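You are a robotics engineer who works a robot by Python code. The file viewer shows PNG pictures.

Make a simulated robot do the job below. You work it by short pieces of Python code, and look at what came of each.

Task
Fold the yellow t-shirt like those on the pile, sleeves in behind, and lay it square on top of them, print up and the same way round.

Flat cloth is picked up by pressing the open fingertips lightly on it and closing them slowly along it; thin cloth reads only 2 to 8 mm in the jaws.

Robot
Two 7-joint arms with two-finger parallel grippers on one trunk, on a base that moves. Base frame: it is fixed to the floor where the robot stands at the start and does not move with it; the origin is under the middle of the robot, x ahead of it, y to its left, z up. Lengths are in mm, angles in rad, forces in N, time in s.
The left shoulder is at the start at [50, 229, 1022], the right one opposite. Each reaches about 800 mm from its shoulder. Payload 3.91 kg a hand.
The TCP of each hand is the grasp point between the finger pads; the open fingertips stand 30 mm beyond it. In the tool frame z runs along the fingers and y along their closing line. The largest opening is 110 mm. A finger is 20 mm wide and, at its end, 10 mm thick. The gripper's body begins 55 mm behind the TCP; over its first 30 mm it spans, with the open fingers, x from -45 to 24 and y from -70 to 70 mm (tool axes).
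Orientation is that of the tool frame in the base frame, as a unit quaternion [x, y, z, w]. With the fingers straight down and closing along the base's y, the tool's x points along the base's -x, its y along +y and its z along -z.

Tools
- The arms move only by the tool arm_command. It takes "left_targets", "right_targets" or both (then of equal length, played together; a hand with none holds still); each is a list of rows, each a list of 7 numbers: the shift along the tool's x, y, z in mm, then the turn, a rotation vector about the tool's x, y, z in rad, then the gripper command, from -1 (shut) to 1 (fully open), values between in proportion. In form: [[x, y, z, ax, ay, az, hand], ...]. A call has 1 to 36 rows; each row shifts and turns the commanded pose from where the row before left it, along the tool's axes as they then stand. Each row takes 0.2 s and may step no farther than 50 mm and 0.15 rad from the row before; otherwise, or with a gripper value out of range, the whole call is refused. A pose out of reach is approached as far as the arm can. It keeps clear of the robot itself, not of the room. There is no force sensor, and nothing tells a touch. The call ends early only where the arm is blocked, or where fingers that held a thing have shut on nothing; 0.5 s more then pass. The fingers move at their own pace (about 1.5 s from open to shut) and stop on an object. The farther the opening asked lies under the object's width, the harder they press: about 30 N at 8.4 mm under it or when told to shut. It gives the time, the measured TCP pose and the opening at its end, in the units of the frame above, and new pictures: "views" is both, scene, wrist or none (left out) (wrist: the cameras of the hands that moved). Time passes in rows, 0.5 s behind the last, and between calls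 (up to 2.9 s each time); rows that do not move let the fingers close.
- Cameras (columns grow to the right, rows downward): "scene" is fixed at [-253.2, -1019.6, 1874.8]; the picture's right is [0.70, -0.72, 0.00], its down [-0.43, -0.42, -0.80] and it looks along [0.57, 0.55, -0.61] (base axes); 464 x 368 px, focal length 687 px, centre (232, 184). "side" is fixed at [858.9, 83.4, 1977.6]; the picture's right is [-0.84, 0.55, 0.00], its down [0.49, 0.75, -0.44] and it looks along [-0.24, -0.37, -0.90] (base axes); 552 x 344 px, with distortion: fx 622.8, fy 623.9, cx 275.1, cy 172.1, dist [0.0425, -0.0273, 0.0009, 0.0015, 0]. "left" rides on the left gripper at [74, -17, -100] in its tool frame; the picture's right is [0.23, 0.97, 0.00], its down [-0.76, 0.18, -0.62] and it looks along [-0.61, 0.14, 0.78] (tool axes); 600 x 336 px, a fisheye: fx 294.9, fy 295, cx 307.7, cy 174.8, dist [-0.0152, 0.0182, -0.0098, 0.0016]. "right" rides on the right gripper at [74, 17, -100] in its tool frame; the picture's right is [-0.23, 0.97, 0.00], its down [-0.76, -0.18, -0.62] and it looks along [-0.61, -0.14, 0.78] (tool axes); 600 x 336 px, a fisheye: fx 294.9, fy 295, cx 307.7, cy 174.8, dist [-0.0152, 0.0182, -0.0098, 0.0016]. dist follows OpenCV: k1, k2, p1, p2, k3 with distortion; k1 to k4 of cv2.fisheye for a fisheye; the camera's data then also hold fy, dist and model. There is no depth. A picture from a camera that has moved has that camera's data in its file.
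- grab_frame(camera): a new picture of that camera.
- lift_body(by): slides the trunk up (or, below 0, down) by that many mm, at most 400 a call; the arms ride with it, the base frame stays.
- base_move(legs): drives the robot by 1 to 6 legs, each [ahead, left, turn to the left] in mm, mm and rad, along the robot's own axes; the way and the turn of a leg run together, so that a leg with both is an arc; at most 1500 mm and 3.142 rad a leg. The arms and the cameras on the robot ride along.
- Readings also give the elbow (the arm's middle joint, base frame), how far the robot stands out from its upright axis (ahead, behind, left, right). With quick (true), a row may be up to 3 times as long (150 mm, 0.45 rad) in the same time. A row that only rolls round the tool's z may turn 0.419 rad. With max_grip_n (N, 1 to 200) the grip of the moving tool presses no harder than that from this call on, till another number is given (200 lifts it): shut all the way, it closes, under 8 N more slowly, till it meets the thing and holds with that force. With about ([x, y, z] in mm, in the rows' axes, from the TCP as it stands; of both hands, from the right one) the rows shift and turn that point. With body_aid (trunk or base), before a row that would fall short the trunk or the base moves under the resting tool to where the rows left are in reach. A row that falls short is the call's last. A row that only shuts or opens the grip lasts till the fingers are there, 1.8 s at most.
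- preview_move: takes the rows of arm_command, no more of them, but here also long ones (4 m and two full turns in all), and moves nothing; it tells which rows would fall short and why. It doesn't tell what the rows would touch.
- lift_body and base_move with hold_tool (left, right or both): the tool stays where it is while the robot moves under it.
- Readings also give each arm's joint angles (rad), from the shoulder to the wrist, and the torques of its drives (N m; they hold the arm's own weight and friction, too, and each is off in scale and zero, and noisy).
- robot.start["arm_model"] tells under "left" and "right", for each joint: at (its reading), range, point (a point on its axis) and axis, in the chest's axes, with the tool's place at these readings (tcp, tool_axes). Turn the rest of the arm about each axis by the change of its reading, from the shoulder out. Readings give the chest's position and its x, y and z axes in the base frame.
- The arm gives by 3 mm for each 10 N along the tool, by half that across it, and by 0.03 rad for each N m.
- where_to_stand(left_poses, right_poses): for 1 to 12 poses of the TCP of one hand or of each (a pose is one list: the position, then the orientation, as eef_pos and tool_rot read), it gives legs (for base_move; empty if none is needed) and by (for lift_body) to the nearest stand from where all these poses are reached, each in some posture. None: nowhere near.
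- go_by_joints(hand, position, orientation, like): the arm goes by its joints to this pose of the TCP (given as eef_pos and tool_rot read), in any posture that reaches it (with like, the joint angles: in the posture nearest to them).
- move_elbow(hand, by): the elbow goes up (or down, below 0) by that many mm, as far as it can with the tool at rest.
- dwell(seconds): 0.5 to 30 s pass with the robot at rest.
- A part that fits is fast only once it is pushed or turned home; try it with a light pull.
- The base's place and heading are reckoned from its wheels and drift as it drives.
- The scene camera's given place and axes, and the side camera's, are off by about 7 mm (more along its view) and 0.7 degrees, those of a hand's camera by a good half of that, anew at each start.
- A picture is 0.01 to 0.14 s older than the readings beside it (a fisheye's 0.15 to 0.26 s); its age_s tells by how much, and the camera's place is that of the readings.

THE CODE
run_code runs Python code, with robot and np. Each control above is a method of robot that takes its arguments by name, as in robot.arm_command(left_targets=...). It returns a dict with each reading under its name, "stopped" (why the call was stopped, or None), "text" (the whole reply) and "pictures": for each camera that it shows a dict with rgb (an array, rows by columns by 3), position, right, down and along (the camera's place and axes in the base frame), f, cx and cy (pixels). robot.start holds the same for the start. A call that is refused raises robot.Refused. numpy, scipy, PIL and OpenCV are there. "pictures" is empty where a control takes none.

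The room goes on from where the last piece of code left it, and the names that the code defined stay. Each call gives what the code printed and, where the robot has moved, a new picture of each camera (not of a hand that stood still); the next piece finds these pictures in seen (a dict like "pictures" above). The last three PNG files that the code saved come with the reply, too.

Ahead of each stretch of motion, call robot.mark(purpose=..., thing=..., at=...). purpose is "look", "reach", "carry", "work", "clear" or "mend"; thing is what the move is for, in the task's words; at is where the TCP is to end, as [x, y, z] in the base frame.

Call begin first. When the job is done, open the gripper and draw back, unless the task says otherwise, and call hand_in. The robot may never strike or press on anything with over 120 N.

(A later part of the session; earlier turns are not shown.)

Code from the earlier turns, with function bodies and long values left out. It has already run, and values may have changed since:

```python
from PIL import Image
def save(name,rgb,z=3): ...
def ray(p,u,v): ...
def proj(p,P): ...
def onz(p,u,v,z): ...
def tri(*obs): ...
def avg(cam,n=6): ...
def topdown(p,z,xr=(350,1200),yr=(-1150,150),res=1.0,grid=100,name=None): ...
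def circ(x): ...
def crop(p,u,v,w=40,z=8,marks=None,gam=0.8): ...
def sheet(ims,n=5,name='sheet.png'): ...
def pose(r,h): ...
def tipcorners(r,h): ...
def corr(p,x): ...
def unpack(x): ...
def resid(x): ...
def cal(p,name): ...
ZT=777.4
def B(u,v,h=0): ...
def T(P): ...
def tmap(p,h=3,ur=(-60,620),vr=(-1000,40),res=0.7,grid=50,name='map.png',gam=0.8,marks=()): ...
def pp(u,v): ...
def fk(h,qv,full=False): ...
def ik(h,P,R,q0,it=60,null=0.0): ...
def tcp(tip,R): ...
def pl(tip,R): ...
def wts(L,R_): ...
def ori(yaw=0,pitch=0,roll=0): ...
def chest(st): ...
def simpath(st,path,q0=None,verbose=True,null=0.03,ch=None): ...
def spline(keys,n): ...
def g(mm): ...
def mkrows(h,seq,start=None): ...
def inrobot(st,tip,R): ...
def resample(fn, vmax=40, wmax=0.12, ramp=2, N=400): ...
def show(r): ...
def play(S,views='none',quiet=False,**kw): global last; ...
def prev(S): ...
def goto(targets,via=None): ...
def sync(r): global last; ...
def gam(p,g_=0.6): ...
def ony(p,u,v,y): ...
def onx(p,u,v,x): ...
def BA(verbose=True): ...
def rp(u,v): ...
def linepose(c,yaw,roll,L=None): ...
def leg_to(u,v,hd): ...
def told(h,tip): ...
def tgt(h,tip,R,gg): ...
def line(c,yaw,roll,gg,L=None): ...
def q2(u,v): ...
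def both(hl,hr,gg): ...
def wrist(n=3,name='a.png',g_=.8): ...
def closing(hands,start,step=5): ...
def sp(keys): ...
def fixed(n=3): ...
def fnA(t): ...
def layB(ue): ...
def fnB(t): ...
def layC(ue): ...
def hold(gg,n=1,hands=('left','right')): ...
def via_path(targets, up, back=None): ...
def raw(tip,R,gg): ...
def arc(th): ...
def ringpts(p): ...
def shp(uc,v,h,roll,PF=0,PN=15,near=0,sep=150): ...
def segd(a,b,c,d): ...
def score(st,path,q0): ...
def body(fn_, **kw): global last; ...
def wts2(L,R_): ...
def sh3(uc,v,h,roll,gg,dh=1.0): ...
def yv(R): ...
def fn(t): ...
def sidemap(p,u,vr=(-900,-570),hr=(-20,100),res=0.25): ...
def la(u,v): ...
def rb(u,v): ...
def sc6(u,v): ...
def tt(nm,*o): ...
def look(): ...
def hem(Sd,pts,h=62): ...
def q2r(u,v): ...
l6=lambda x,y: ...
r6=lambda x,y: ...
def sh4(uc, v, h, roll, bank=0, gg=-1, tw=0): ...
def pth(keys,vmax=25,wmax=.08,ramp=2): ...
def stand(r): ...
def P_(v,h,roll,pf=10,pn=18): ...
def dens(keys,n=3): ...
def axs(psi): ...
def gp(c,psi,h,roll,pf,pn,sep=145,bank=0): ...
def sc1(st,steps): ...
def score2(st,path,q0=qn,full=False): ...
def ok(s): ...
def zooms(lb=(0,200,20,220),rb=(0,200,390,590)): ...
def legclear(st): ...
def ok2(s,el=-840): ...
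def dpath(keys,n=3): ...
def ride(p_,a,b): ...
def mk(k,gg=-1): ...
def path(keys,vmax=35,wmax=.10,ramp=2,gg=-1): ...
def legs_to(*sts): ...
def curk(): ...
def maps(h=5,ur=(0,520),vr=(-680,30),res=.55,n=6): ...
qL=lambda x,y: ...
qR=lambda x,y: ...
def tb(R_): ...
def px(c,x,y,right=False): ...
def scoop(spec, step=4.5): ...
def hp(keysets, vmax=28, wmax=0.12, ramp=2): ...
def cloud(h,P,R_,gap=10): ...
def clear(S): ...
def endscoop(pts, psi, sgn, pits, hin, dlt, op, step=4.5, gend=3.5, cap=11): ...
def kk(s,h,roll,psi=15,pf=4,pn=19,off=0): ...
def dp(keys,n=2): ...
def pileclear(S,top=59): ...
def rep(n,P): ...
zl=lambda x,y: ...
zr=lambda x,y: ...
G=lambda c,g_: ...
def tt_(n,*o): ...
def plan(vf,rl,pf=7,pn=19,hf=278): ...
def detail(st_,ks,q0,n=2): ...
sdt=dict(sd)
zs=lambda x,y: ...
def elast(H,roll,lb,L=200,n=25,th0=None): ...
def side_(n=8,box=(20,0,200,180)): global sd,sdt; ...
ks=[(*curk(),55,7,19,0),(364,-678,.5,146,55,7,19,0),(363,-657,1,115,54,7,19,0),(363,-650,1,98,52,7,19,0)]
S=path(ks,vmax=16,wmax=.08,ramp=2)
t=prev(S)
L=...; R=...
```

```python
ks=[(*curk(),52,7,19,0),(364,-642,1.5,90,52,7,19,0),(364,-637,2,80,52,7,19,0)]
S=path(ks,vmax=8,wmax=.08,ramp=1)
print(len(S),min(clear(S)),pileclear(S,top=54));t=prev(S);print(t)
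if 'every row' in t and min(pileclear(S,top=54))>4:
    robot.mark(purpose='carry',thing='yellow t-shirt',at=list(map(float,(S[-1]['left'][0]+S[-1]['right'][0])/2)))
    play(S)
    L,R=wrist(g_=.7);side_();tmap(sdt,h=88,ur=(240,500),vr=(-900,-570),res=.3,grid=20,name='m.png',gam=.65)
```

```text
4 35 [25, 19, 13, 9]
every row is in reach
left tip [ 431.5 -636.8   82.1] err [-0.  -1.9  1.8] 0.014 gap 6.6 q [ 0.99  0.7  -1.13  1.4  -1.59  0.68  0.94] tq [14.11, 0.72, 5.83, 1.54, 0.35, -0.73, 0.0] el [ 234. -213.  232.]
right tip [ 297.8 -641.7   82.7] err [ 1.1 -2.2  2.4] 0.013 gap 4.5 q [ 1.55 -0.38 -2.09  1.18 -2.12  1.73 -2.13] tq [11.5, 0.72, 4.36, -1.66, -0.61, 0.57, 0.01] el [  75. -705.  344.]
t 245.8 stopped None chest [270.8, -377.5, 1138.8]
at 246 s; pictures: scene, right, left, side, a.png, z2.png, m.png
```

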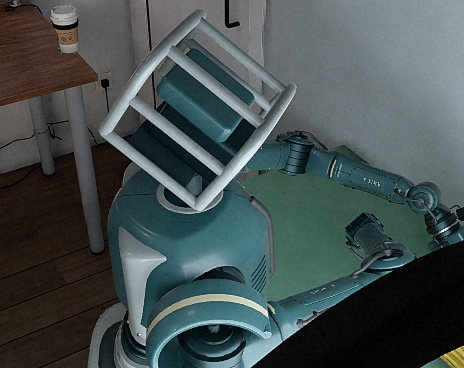

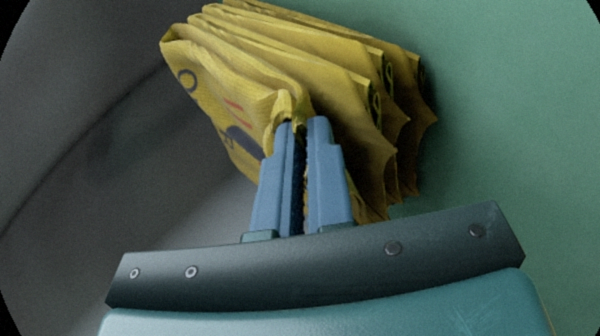

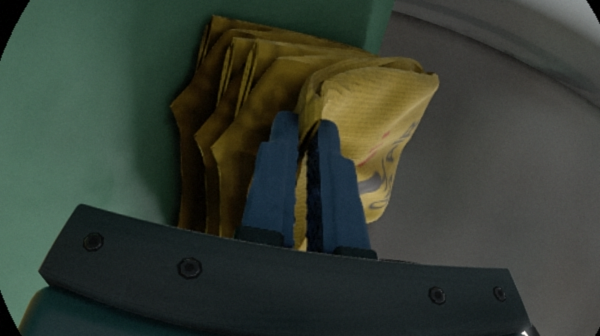

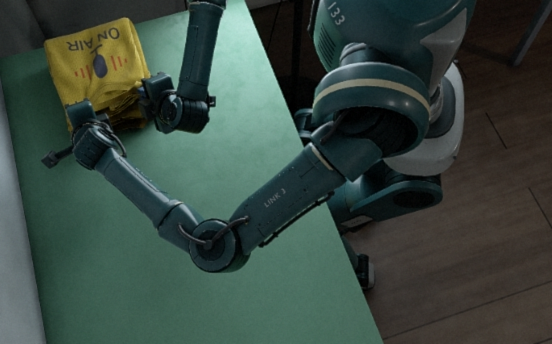

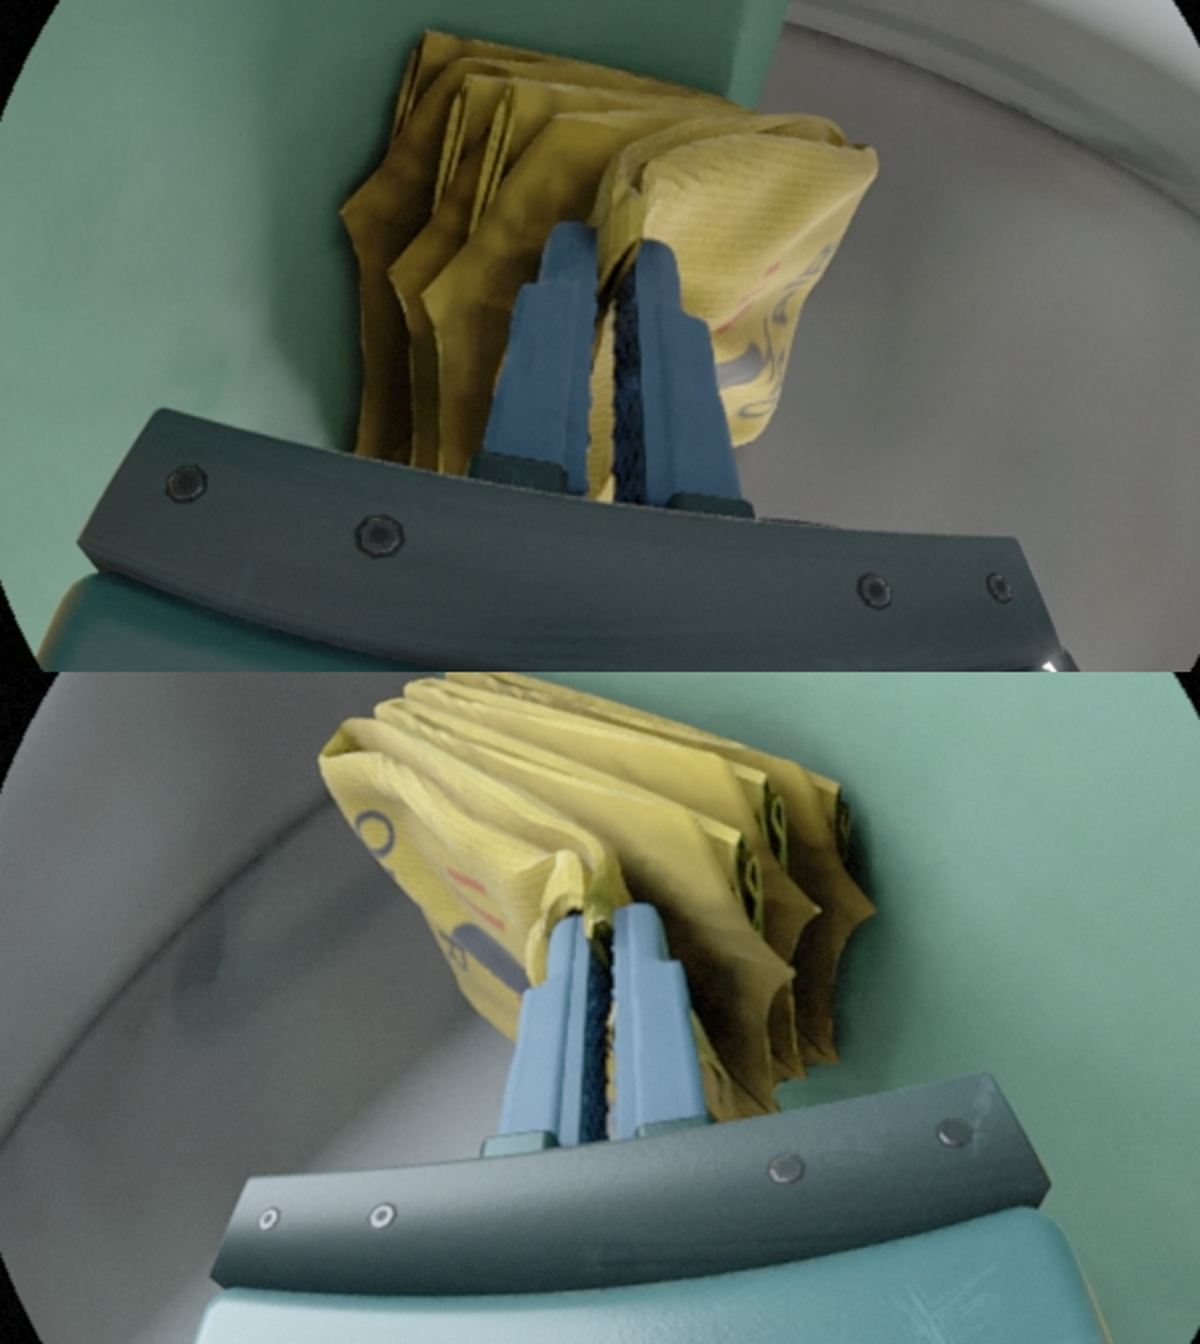

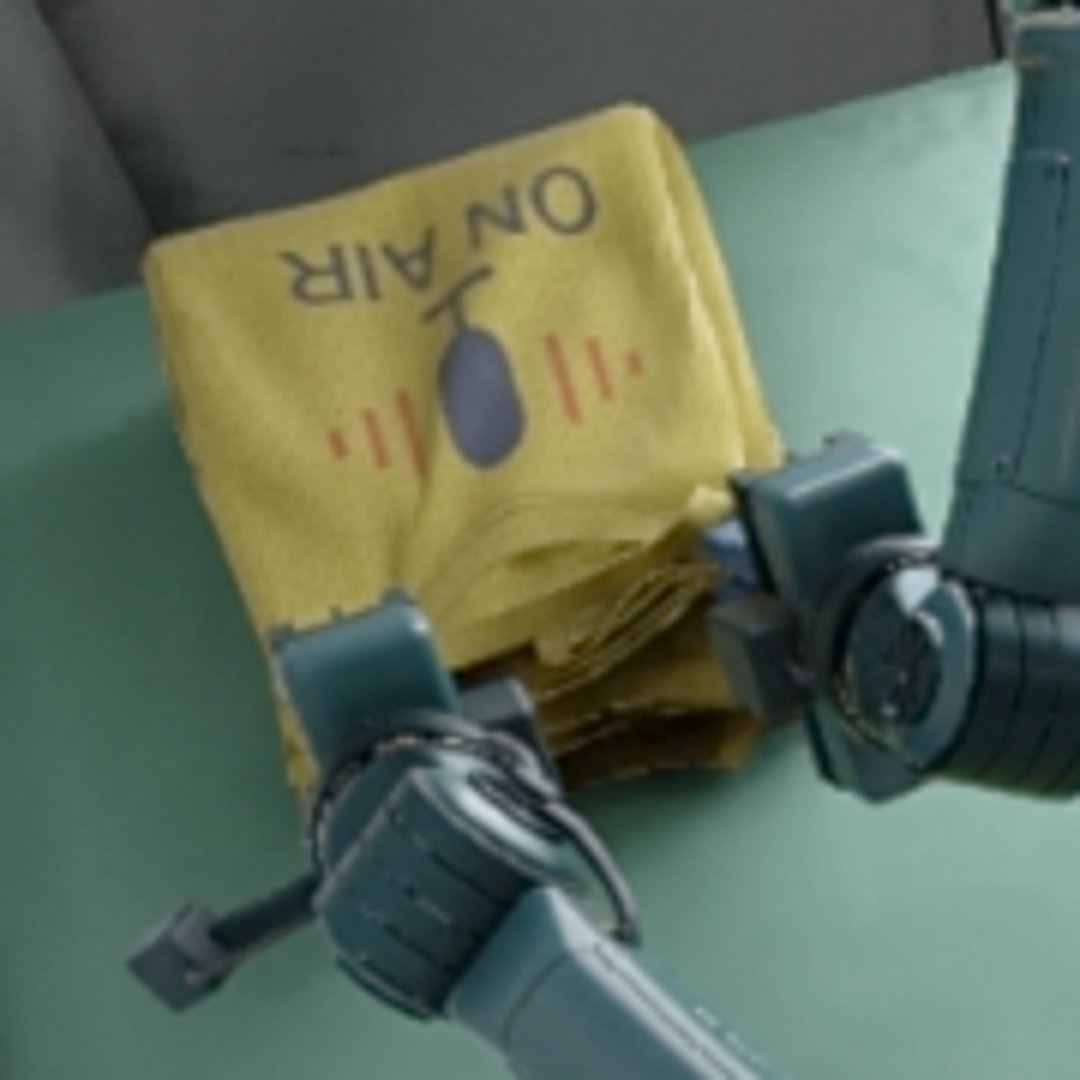

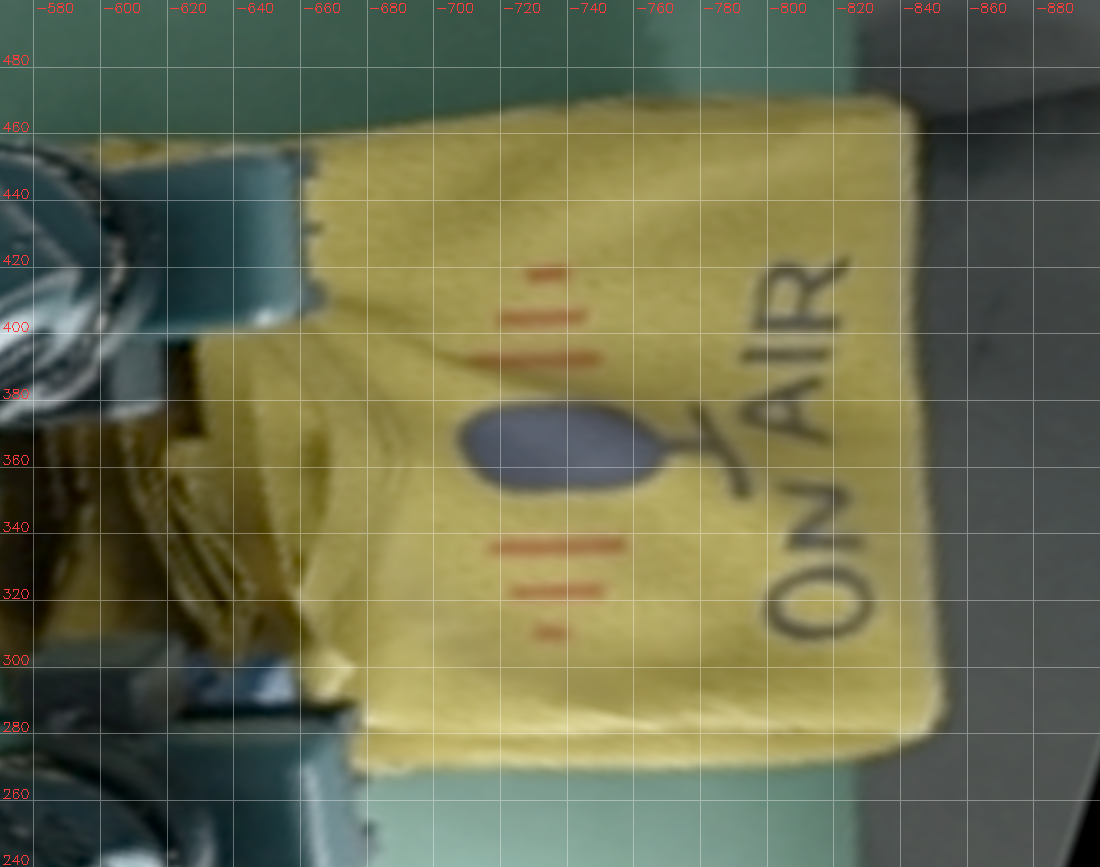

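```python
k0=(*curk(),52,7,19,0);k1=(363.5,-632,-1.5,79,52,7,19,0)
S1=path([k0,k1],vmax=6,wmax=.08,ramp=1)
S2=[mk(k1,g(20))]*2+[mk((363.5,-631,-1.5,81,52,7,19,0),g(20))]
ks=[(363.5,-631,-1.5,81,52,7,19,0),(362,-603,-1.5,95,50,7,19,0),(358,-565,-1,135,38,7,19,0),(352,-540,0,175,25,7,19,0)]
f=sp(ks);S3=resample(lambda t:mk(f(t),g(20+25*max(0,t-.35)/.65)),20,.09,3)
S=S1+S2+S3
print(len(S1),len(S3),min(clear(S)),pileclear(S,top=54));t=prev(S);print(t)
```

```text
3 10 35 [9, 8, 8, 8, 8, 10, 11, 15, 26, 46, 67, 88, 108, 121, 130, 134]
every row is in reach
at 246 s; pictures: scene, side
```

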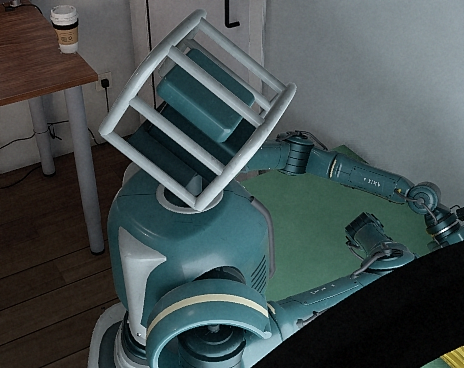

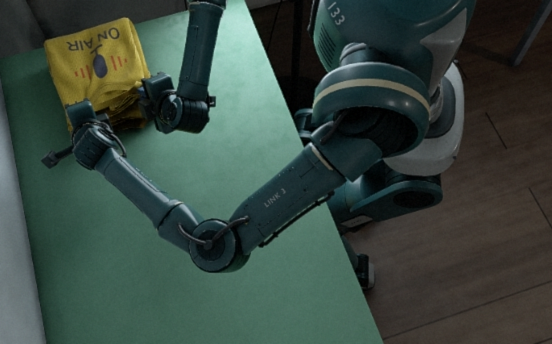

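```python
play(S1,quiet=True)
robot.mark(purpose='clear',thing='yellow t-shirt',at=list(map(float,(S3[-1]['left'][0]+S3[-1]['right'][0])/2)))
play(S2+S3)
L,R=wrist(g_=.7);side_();tmap(sdt,h=82,ur=(240,500),vr=(-900,-570),res=.3,grid=20,name='m.png',gam=.65);
```

```text
left tip [ 419.3 -540.6  175.6] err [-0.4 -0.3  0.4] 0.011 gap 44.1 q [ 1.34  0.83 -1.21  1.58 -1.67  1.3   1.17] tq [12.6, 0.64, 6.35, 0.61, 0.24, -0.74, 0.01] el [ 251. -186.  320.]
right tip [ 284.9 -541.3  176.9] err [ 0.2 -1.   1.7] 0.014 gap 44.4 q [ 1.57 -0.32 -1.57  1.29 -2.08  1.82 -2.11] tq [10.88, 0.56, 5.75, -0.52, -0.53, 0.36, 0.02] el [  75. -719.  364.]
t 250.1 stopped None chest [270.9, -377.3, 1142.2]
at 250 s; pictures: scene, right, left, side, a.png, z2.png, m.png
```

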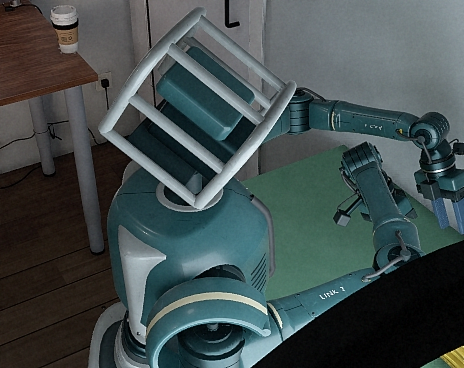

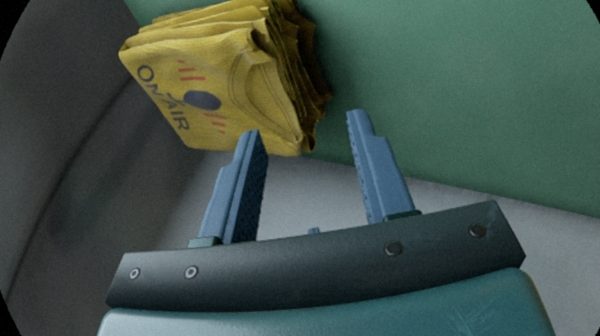

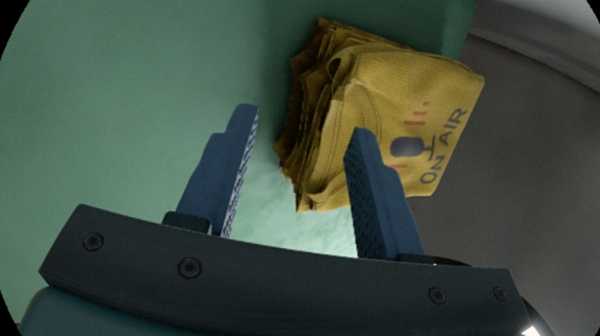

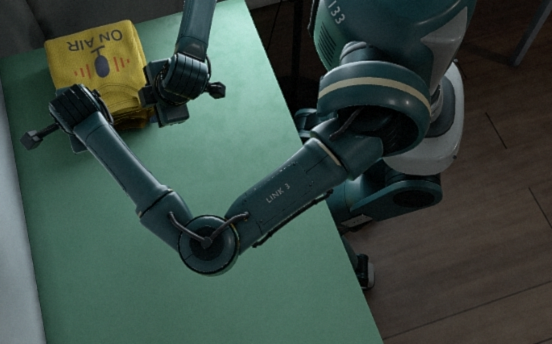

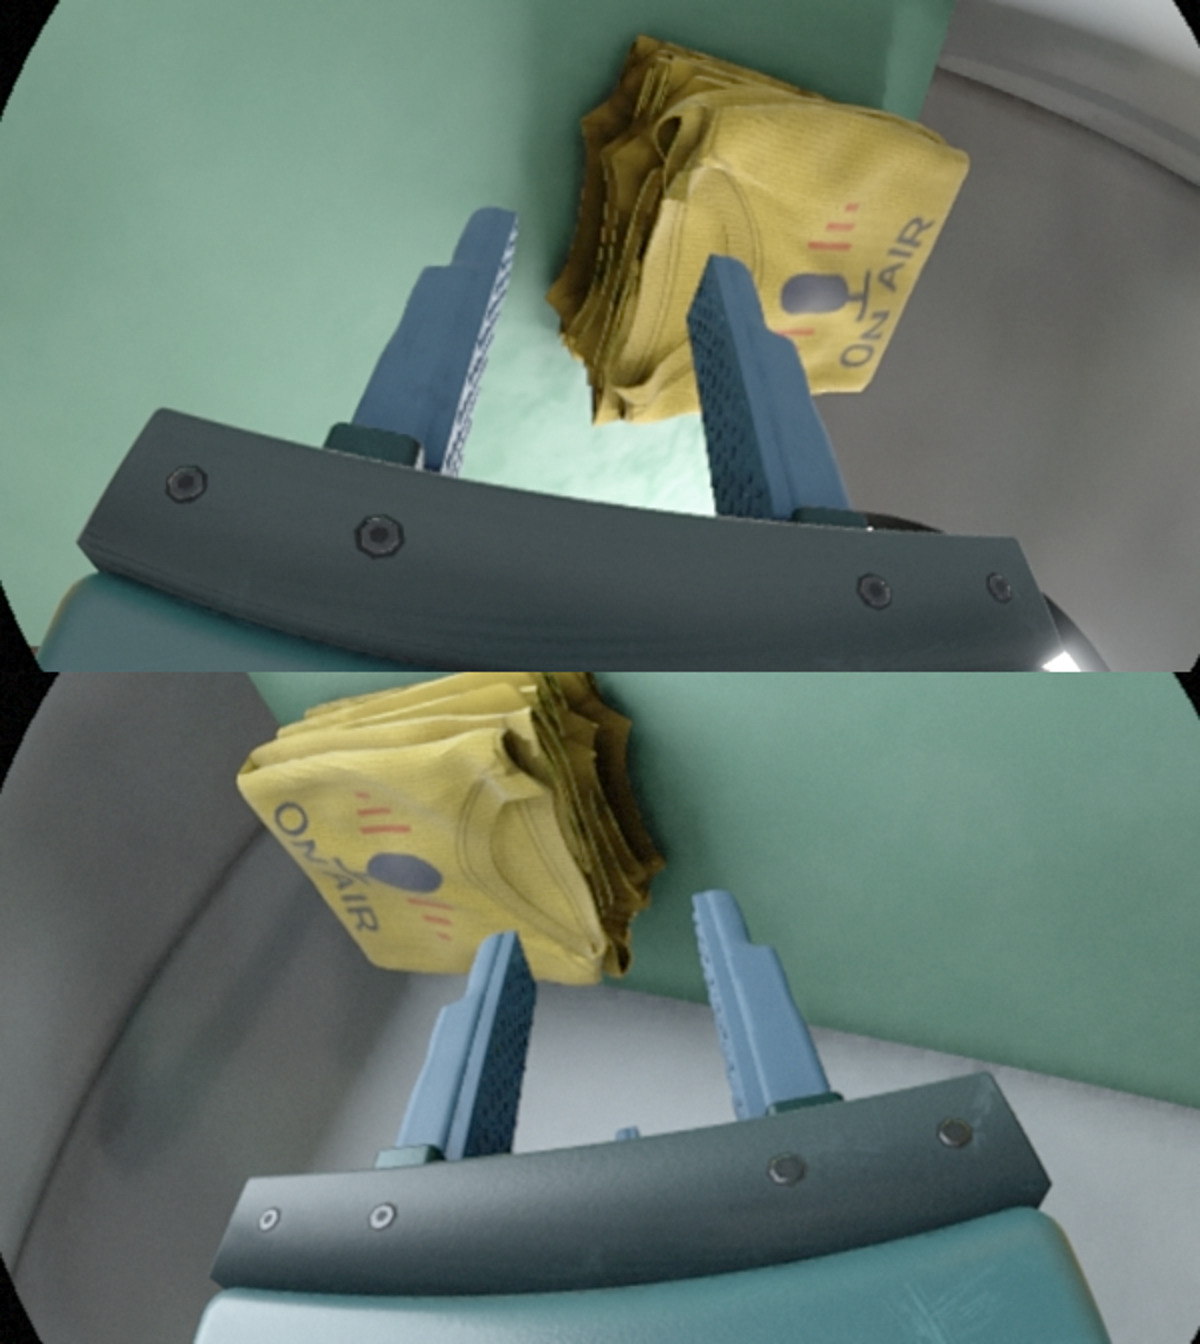

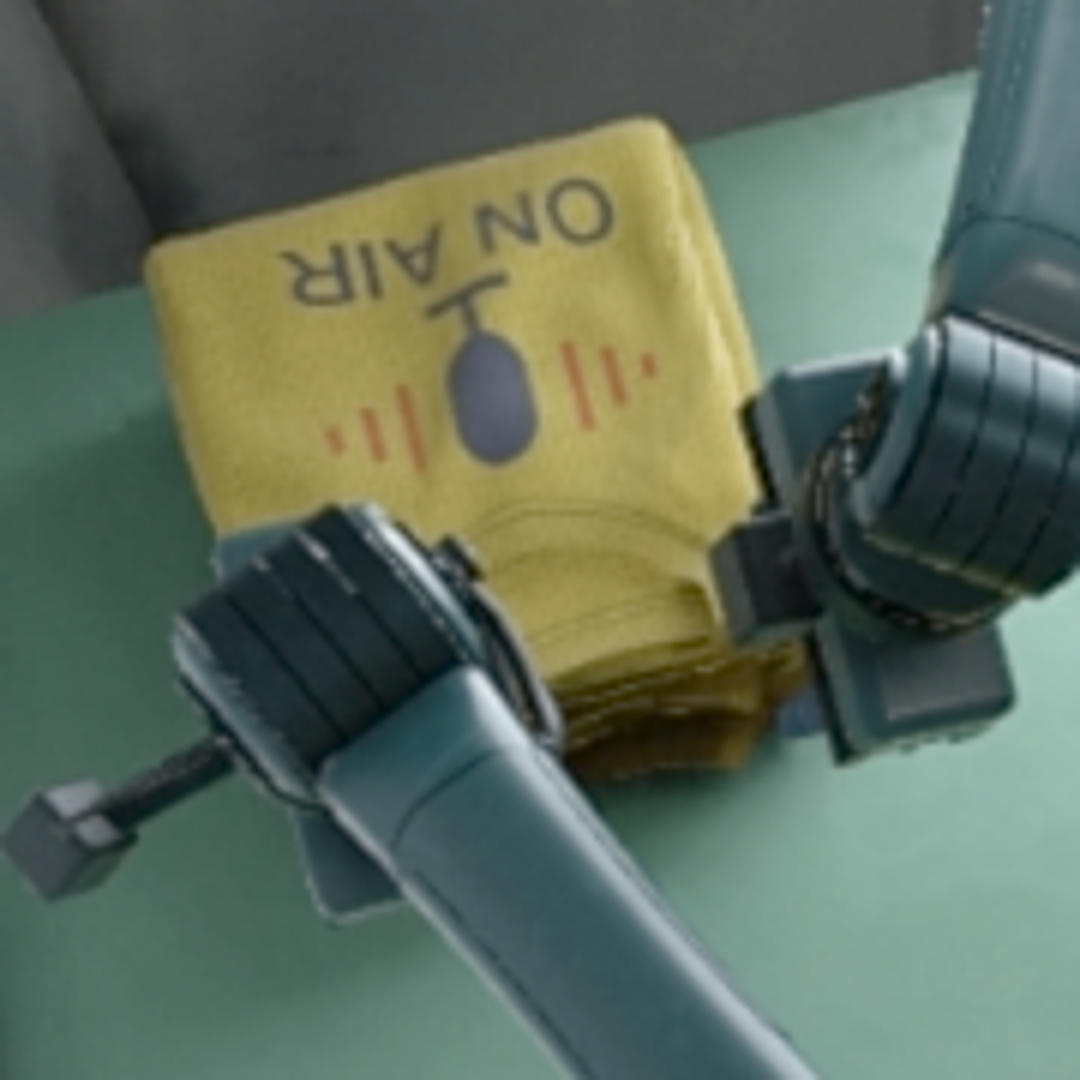

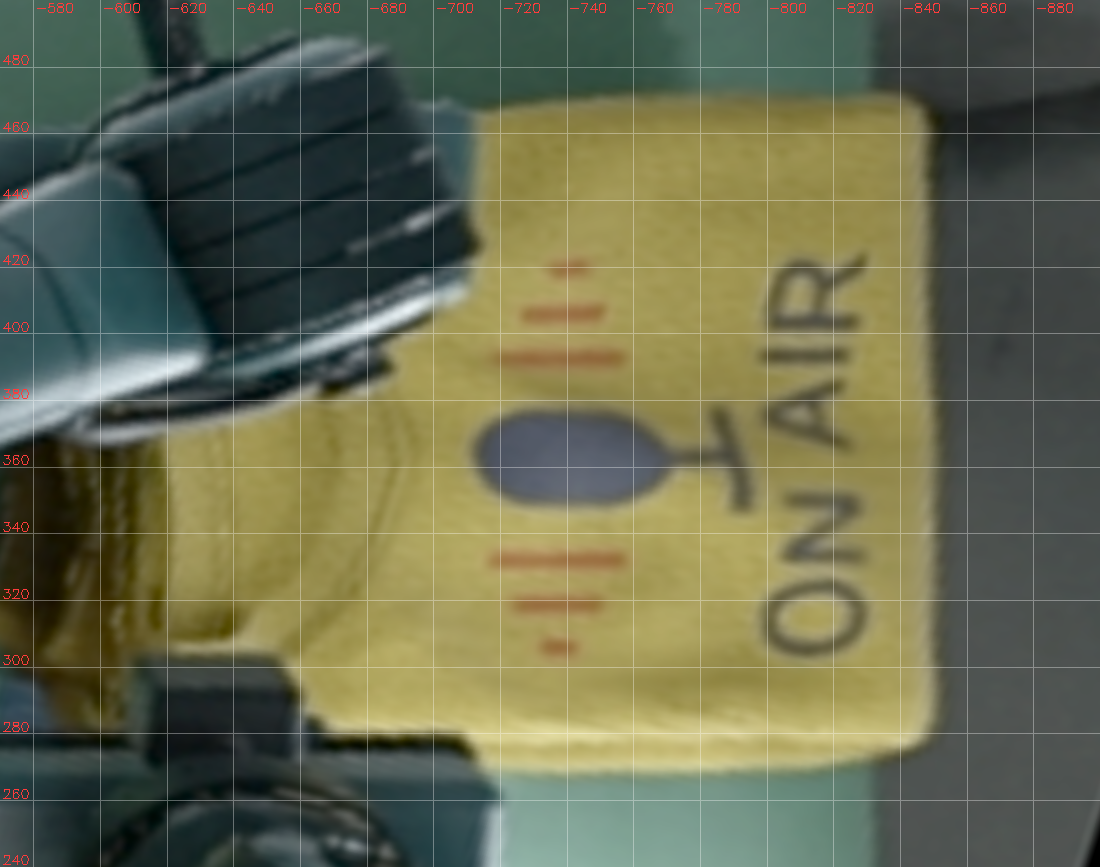

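```python
L,R=wrist(n=12,g_=.7)
G(L,.7).crop((260,5,500,225)).resize((1200,1100),Image.LANCZOS).save('z.png')
G(R,.8).crop((105,0,345,170)).resize((1440,1020),Image.LANCZOS).save('z3.png')
for n,o in [('far end',(px(L,965,155),px(R,378,965,1),zs(148,252))),('near end',(px(L,862,388),px(R,238,778,1),zs(657,120))),('mic',(px(L,812,293),px(R,403,872,1),zs(492,398))),('O',(px(L,857,354),px(R,290,820,1),zs(580,212))),('far dot',(px(L,852,207),px(R,445,937,1),zs(335,440))),('near dot',(px(R,362,797,1),zs(648,365))),('near tip',(px(L,610,388),px(R,552,790,1))),('near sh',(px(L,630,420),px(R,500,730,1))),('far tip',(px(L,665,200),px(R,595,952,1)))]:
    tt_(n,*o)
m1=tmap(L,h=80,ur=(240,500),vr=(-880,-570),res=.42,grid=20,name=None,gam=.7);m2=tmap(R,h=80,ur=(240,500),vr=(-880,-570),res=.42,grid=20,name=None,gam=.9)
Image.fromarray(np.hstack([m1,m2])).save('m.png')
```

```text
far end [ 468.5 -824.1   98.2] [1.7, 4.5, 5.8]
near end [ 281.5 -839.3   87. ] [1.2, 4.7, 4.1]
mic [ 363.5 -730.5   90.8] [0.7, 3.0, 3.6]
O [ 317.2 -802.8   91.7] [0.8, 3.3, 3.5]
far dot [ 419.  -725.7   96.6] [1.1, 3.9, 3.4]
near dot [ 307.4 -729.7   87.8] [3.3, 3.3]
near tip [ 309.2 -612.6   85.6] [2.8, 2.8]
near sh [ 281.4 -633.5   79.7] [4.5, 4.5]
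far tip [ 409.6 -611.5   94.9] [0.9, 0.9]
at 250 s; pictures: z.png, z3.png, m.png
```

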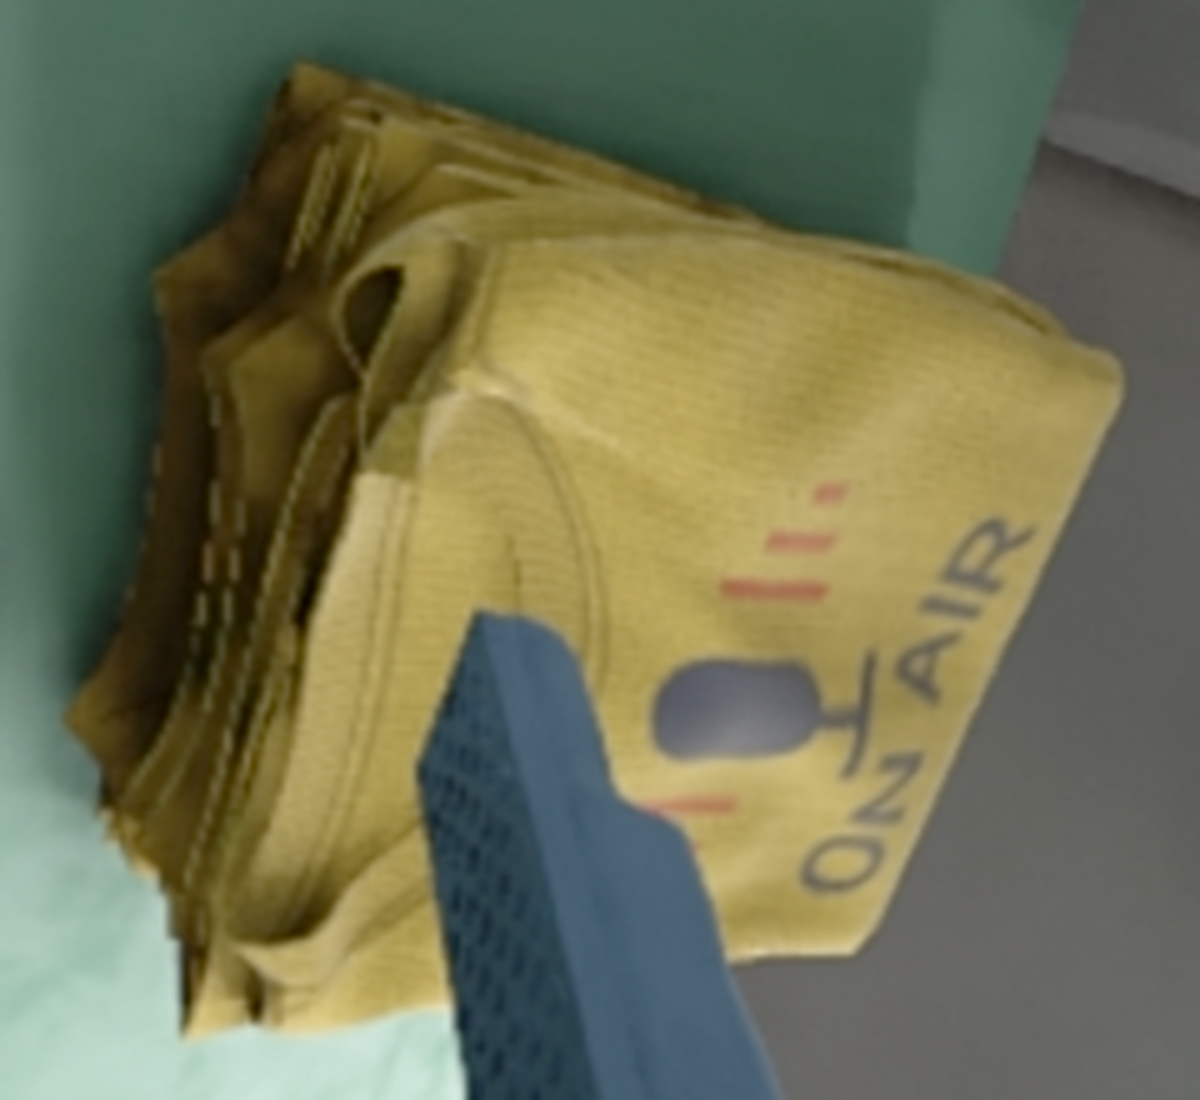

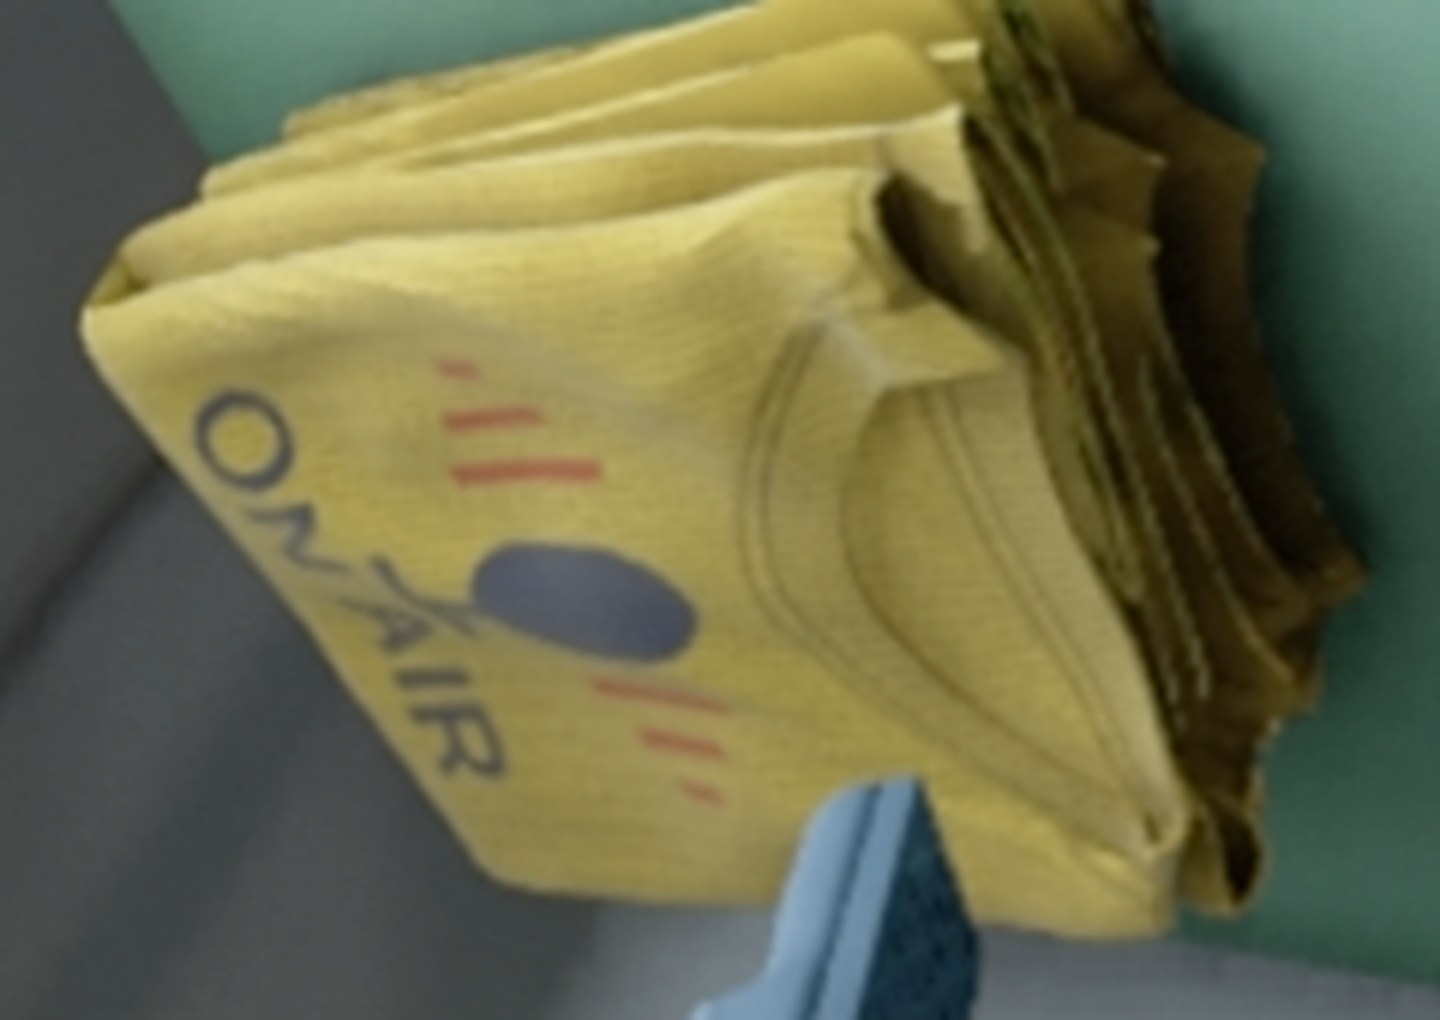

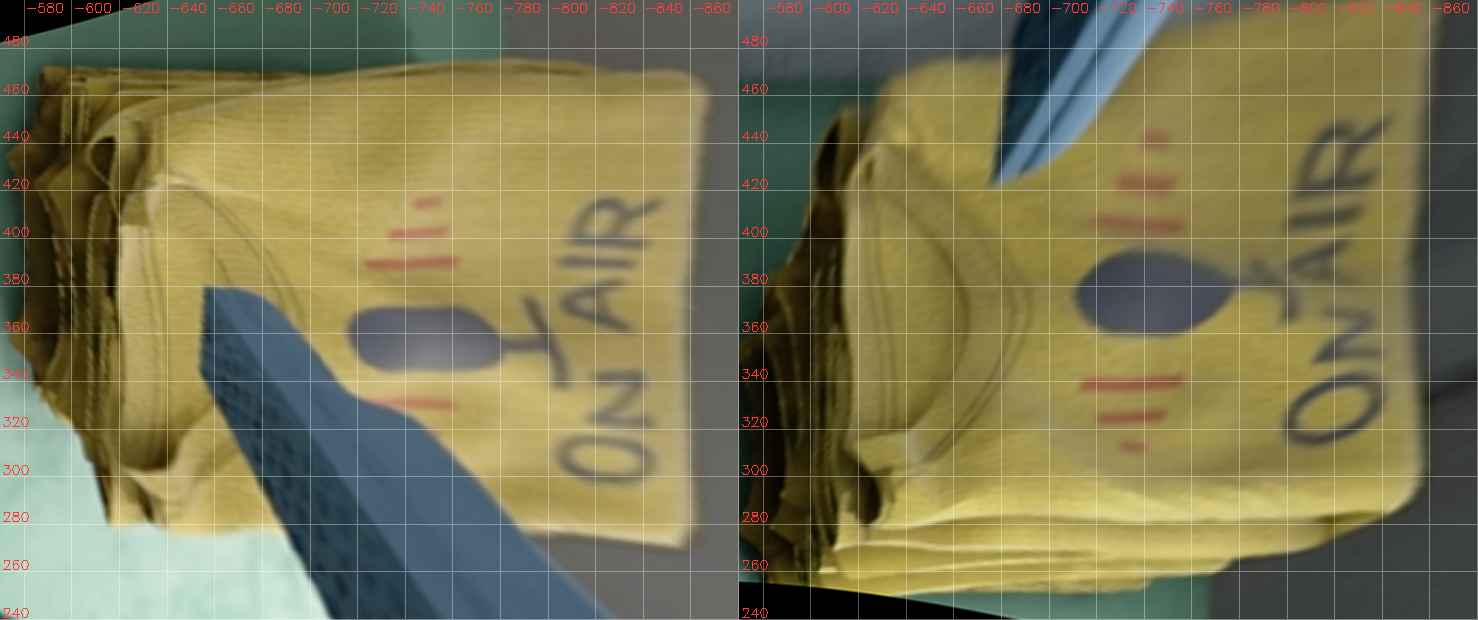

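```python
tg={'left':raw((390,-400,200),ori(180,-7,-12),1.0),'right':raw((205,-505,200),ori(0,19,15),1.0)}
S=resample(goto(tg),28,.08,2)
t=prev(S);print(len(S),min(clear(S)),min(pileclear(S,top=100)),t)
if 'every row' in t and min(clear(S))>=25:
    robot.mark(purpose='clear',thing='yellow t-shirt',at=list(map(float,(tg['left'][0]+tg['right'][0])/2)))
    play(S)
    L,R=wrist(n=6,g_=.7);side_(12);tmap(sdt,h=88,ur=(240,500),vr=(-900,-570),res=.3,grid=20,name='m.png',gam=.65,marks=[(463,-845),(276,-848),(416,-609),(312,-609),(460,-636),(271,-635),(366,-729)])
```

```text
7 39 95 every row is in reach
left tip [ 389.2 -401.4  199.6] err [-0.9 -1.  -0.5] 0.014 gap 110.1 q [ 1.4   1.14 -1.19  1.81 -1.6   1.56  1.11] tq [10.53, 0.64, 6.9, -0.58, 0.22, -0.38, 0.02] el [ 211. -103.  342.]
right tip [ 205.6 -506.9  200.6] err [ 0.3 -1.7  0.4] 0.012 gap 109.5 q [ 1.76 -0.23 -1.58  1.64 -1.77  1.72 -1.78] tq [9.86, 2.61, 6.42, -1.89, -0.25, 0.26, -0.06] el [  67. -745.  415.]
t 251.9 stopped None chest [270.8, -377.4, 1137.1]
at 252 s; pictures: scene, right, left, side, a.png, z2.png, m.png
```

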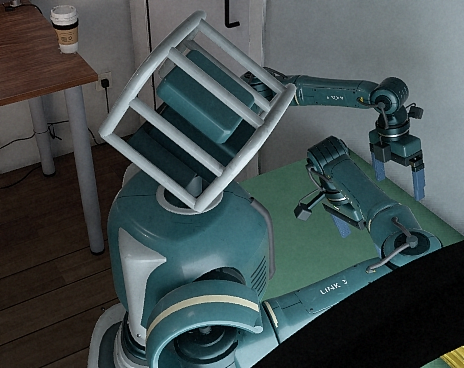

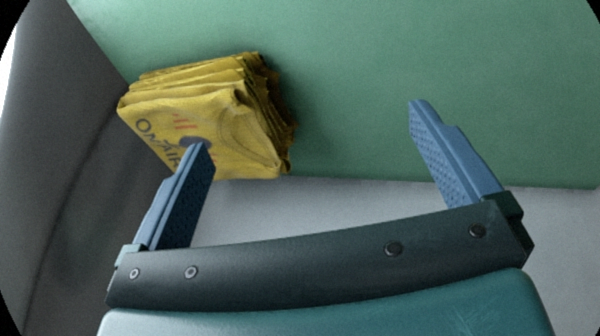

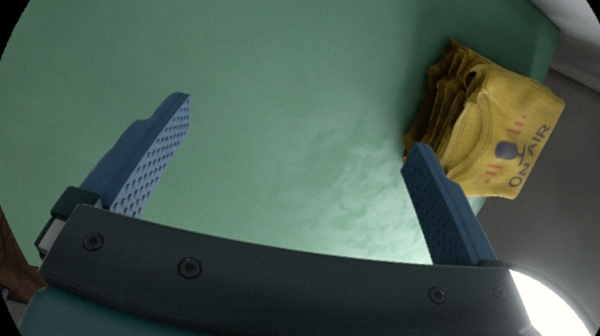

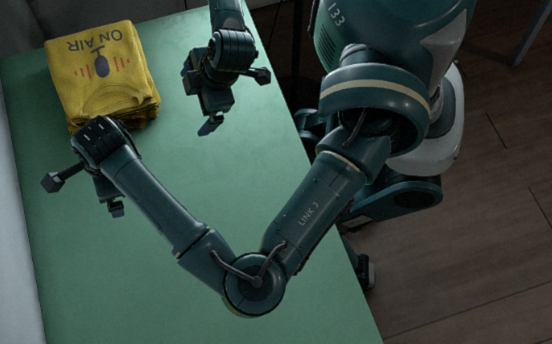

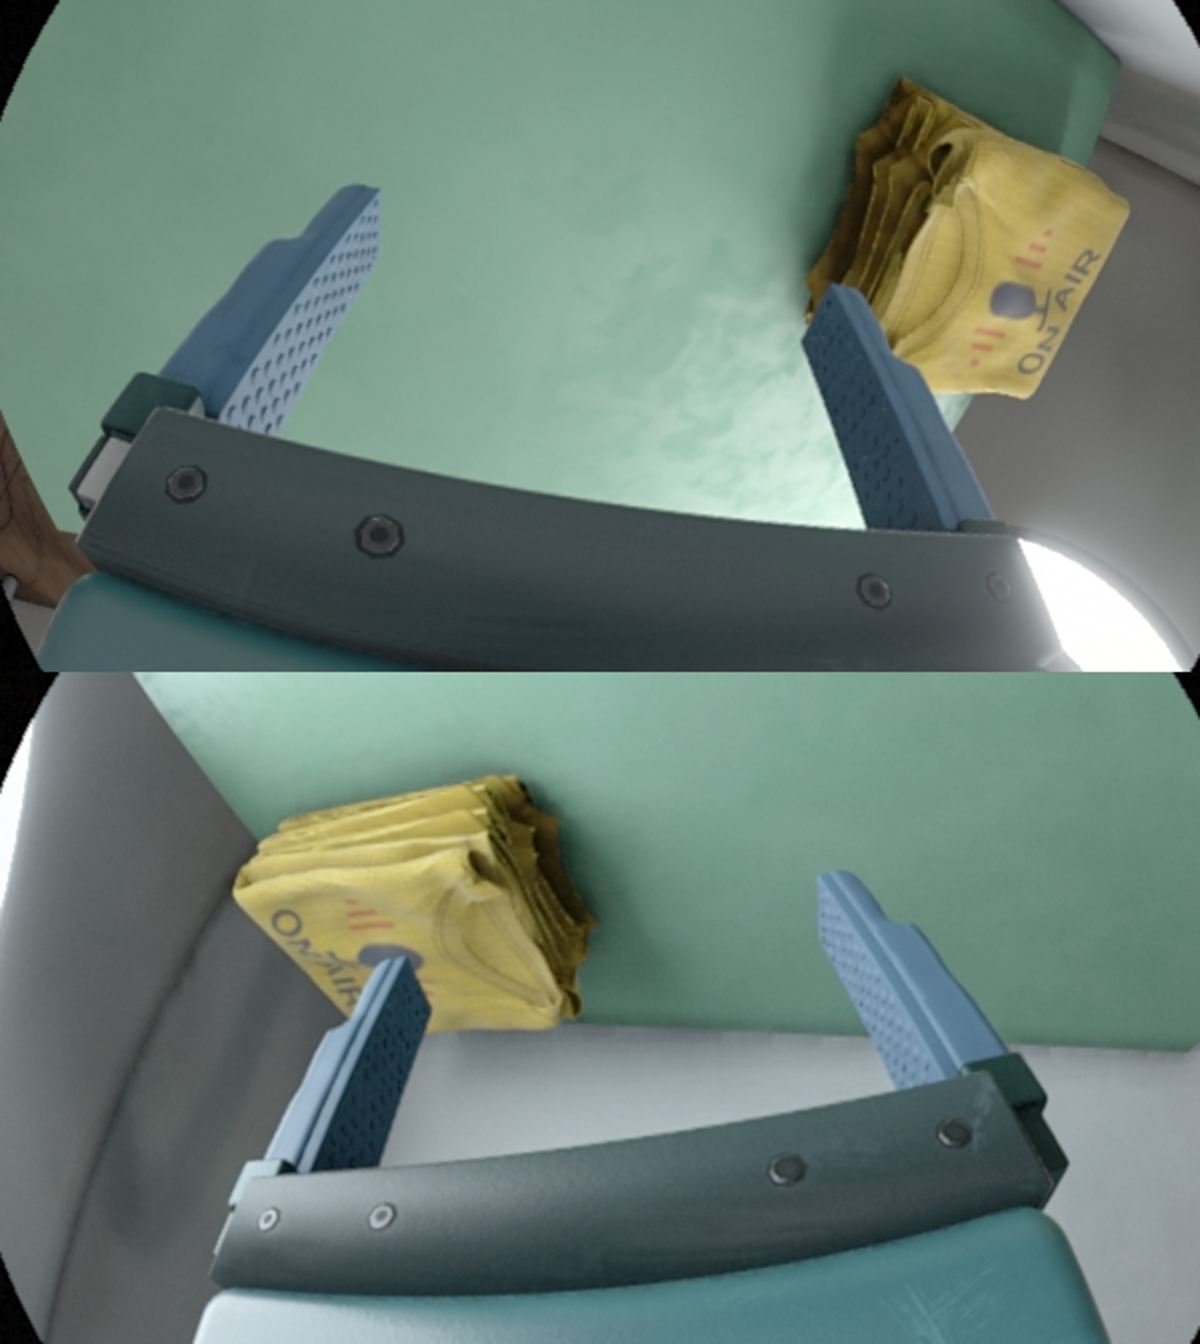

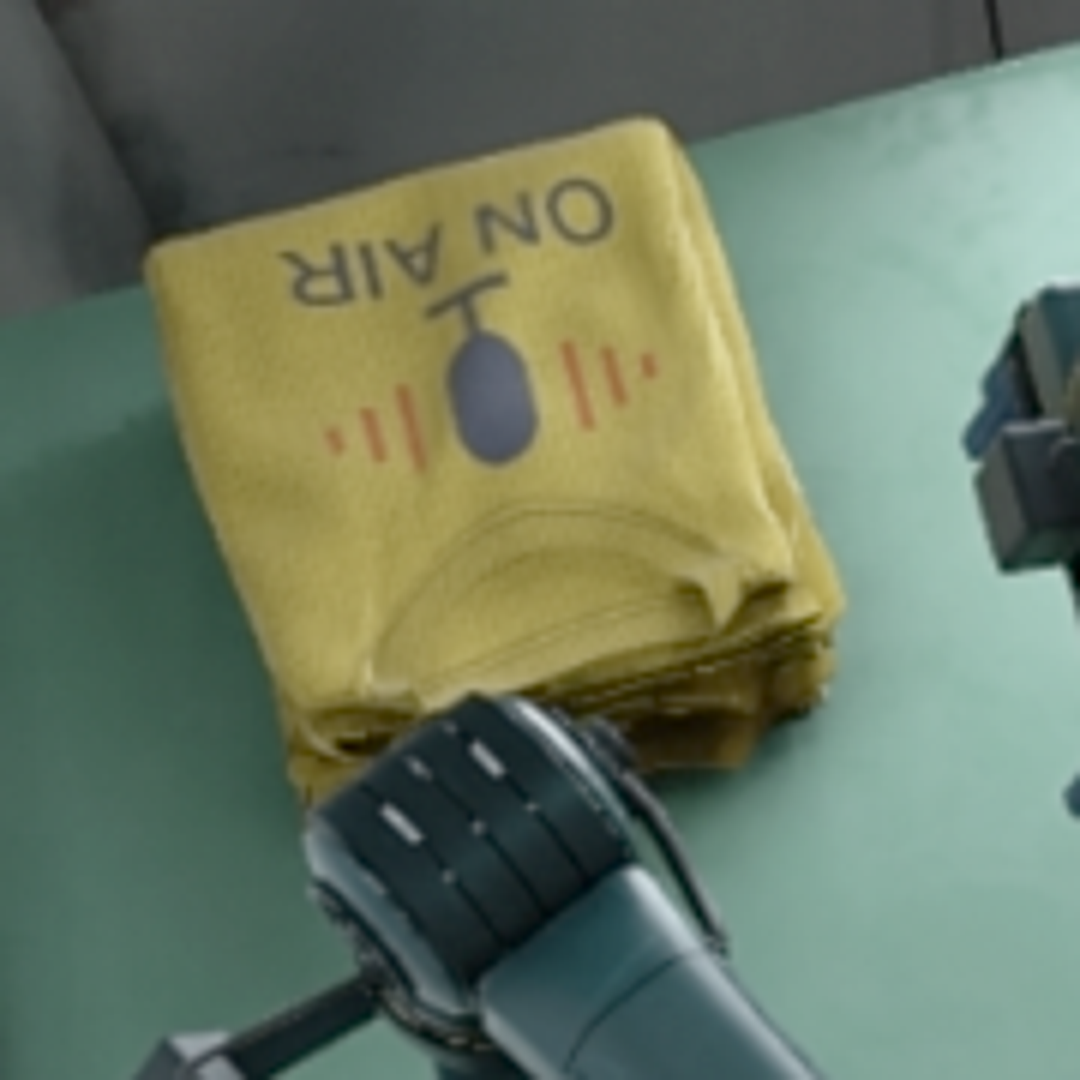

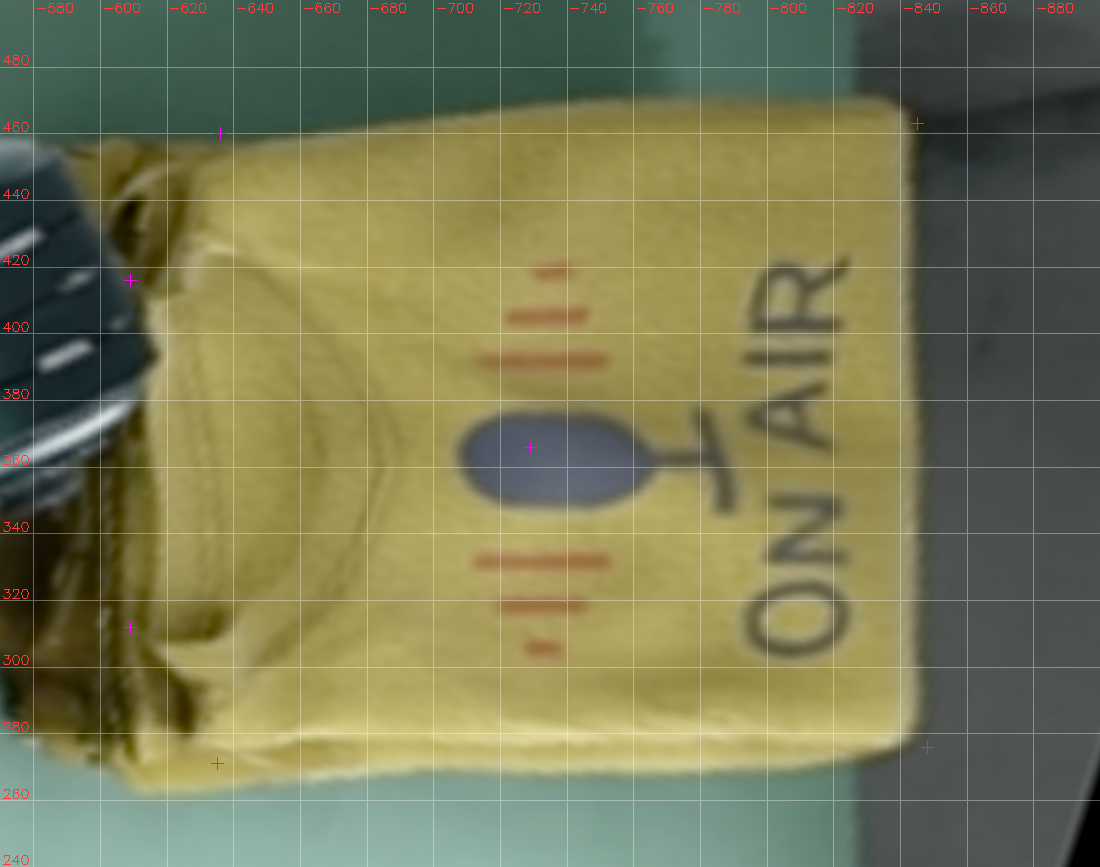

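Request:
hand_in()

```text
Handed in.
```

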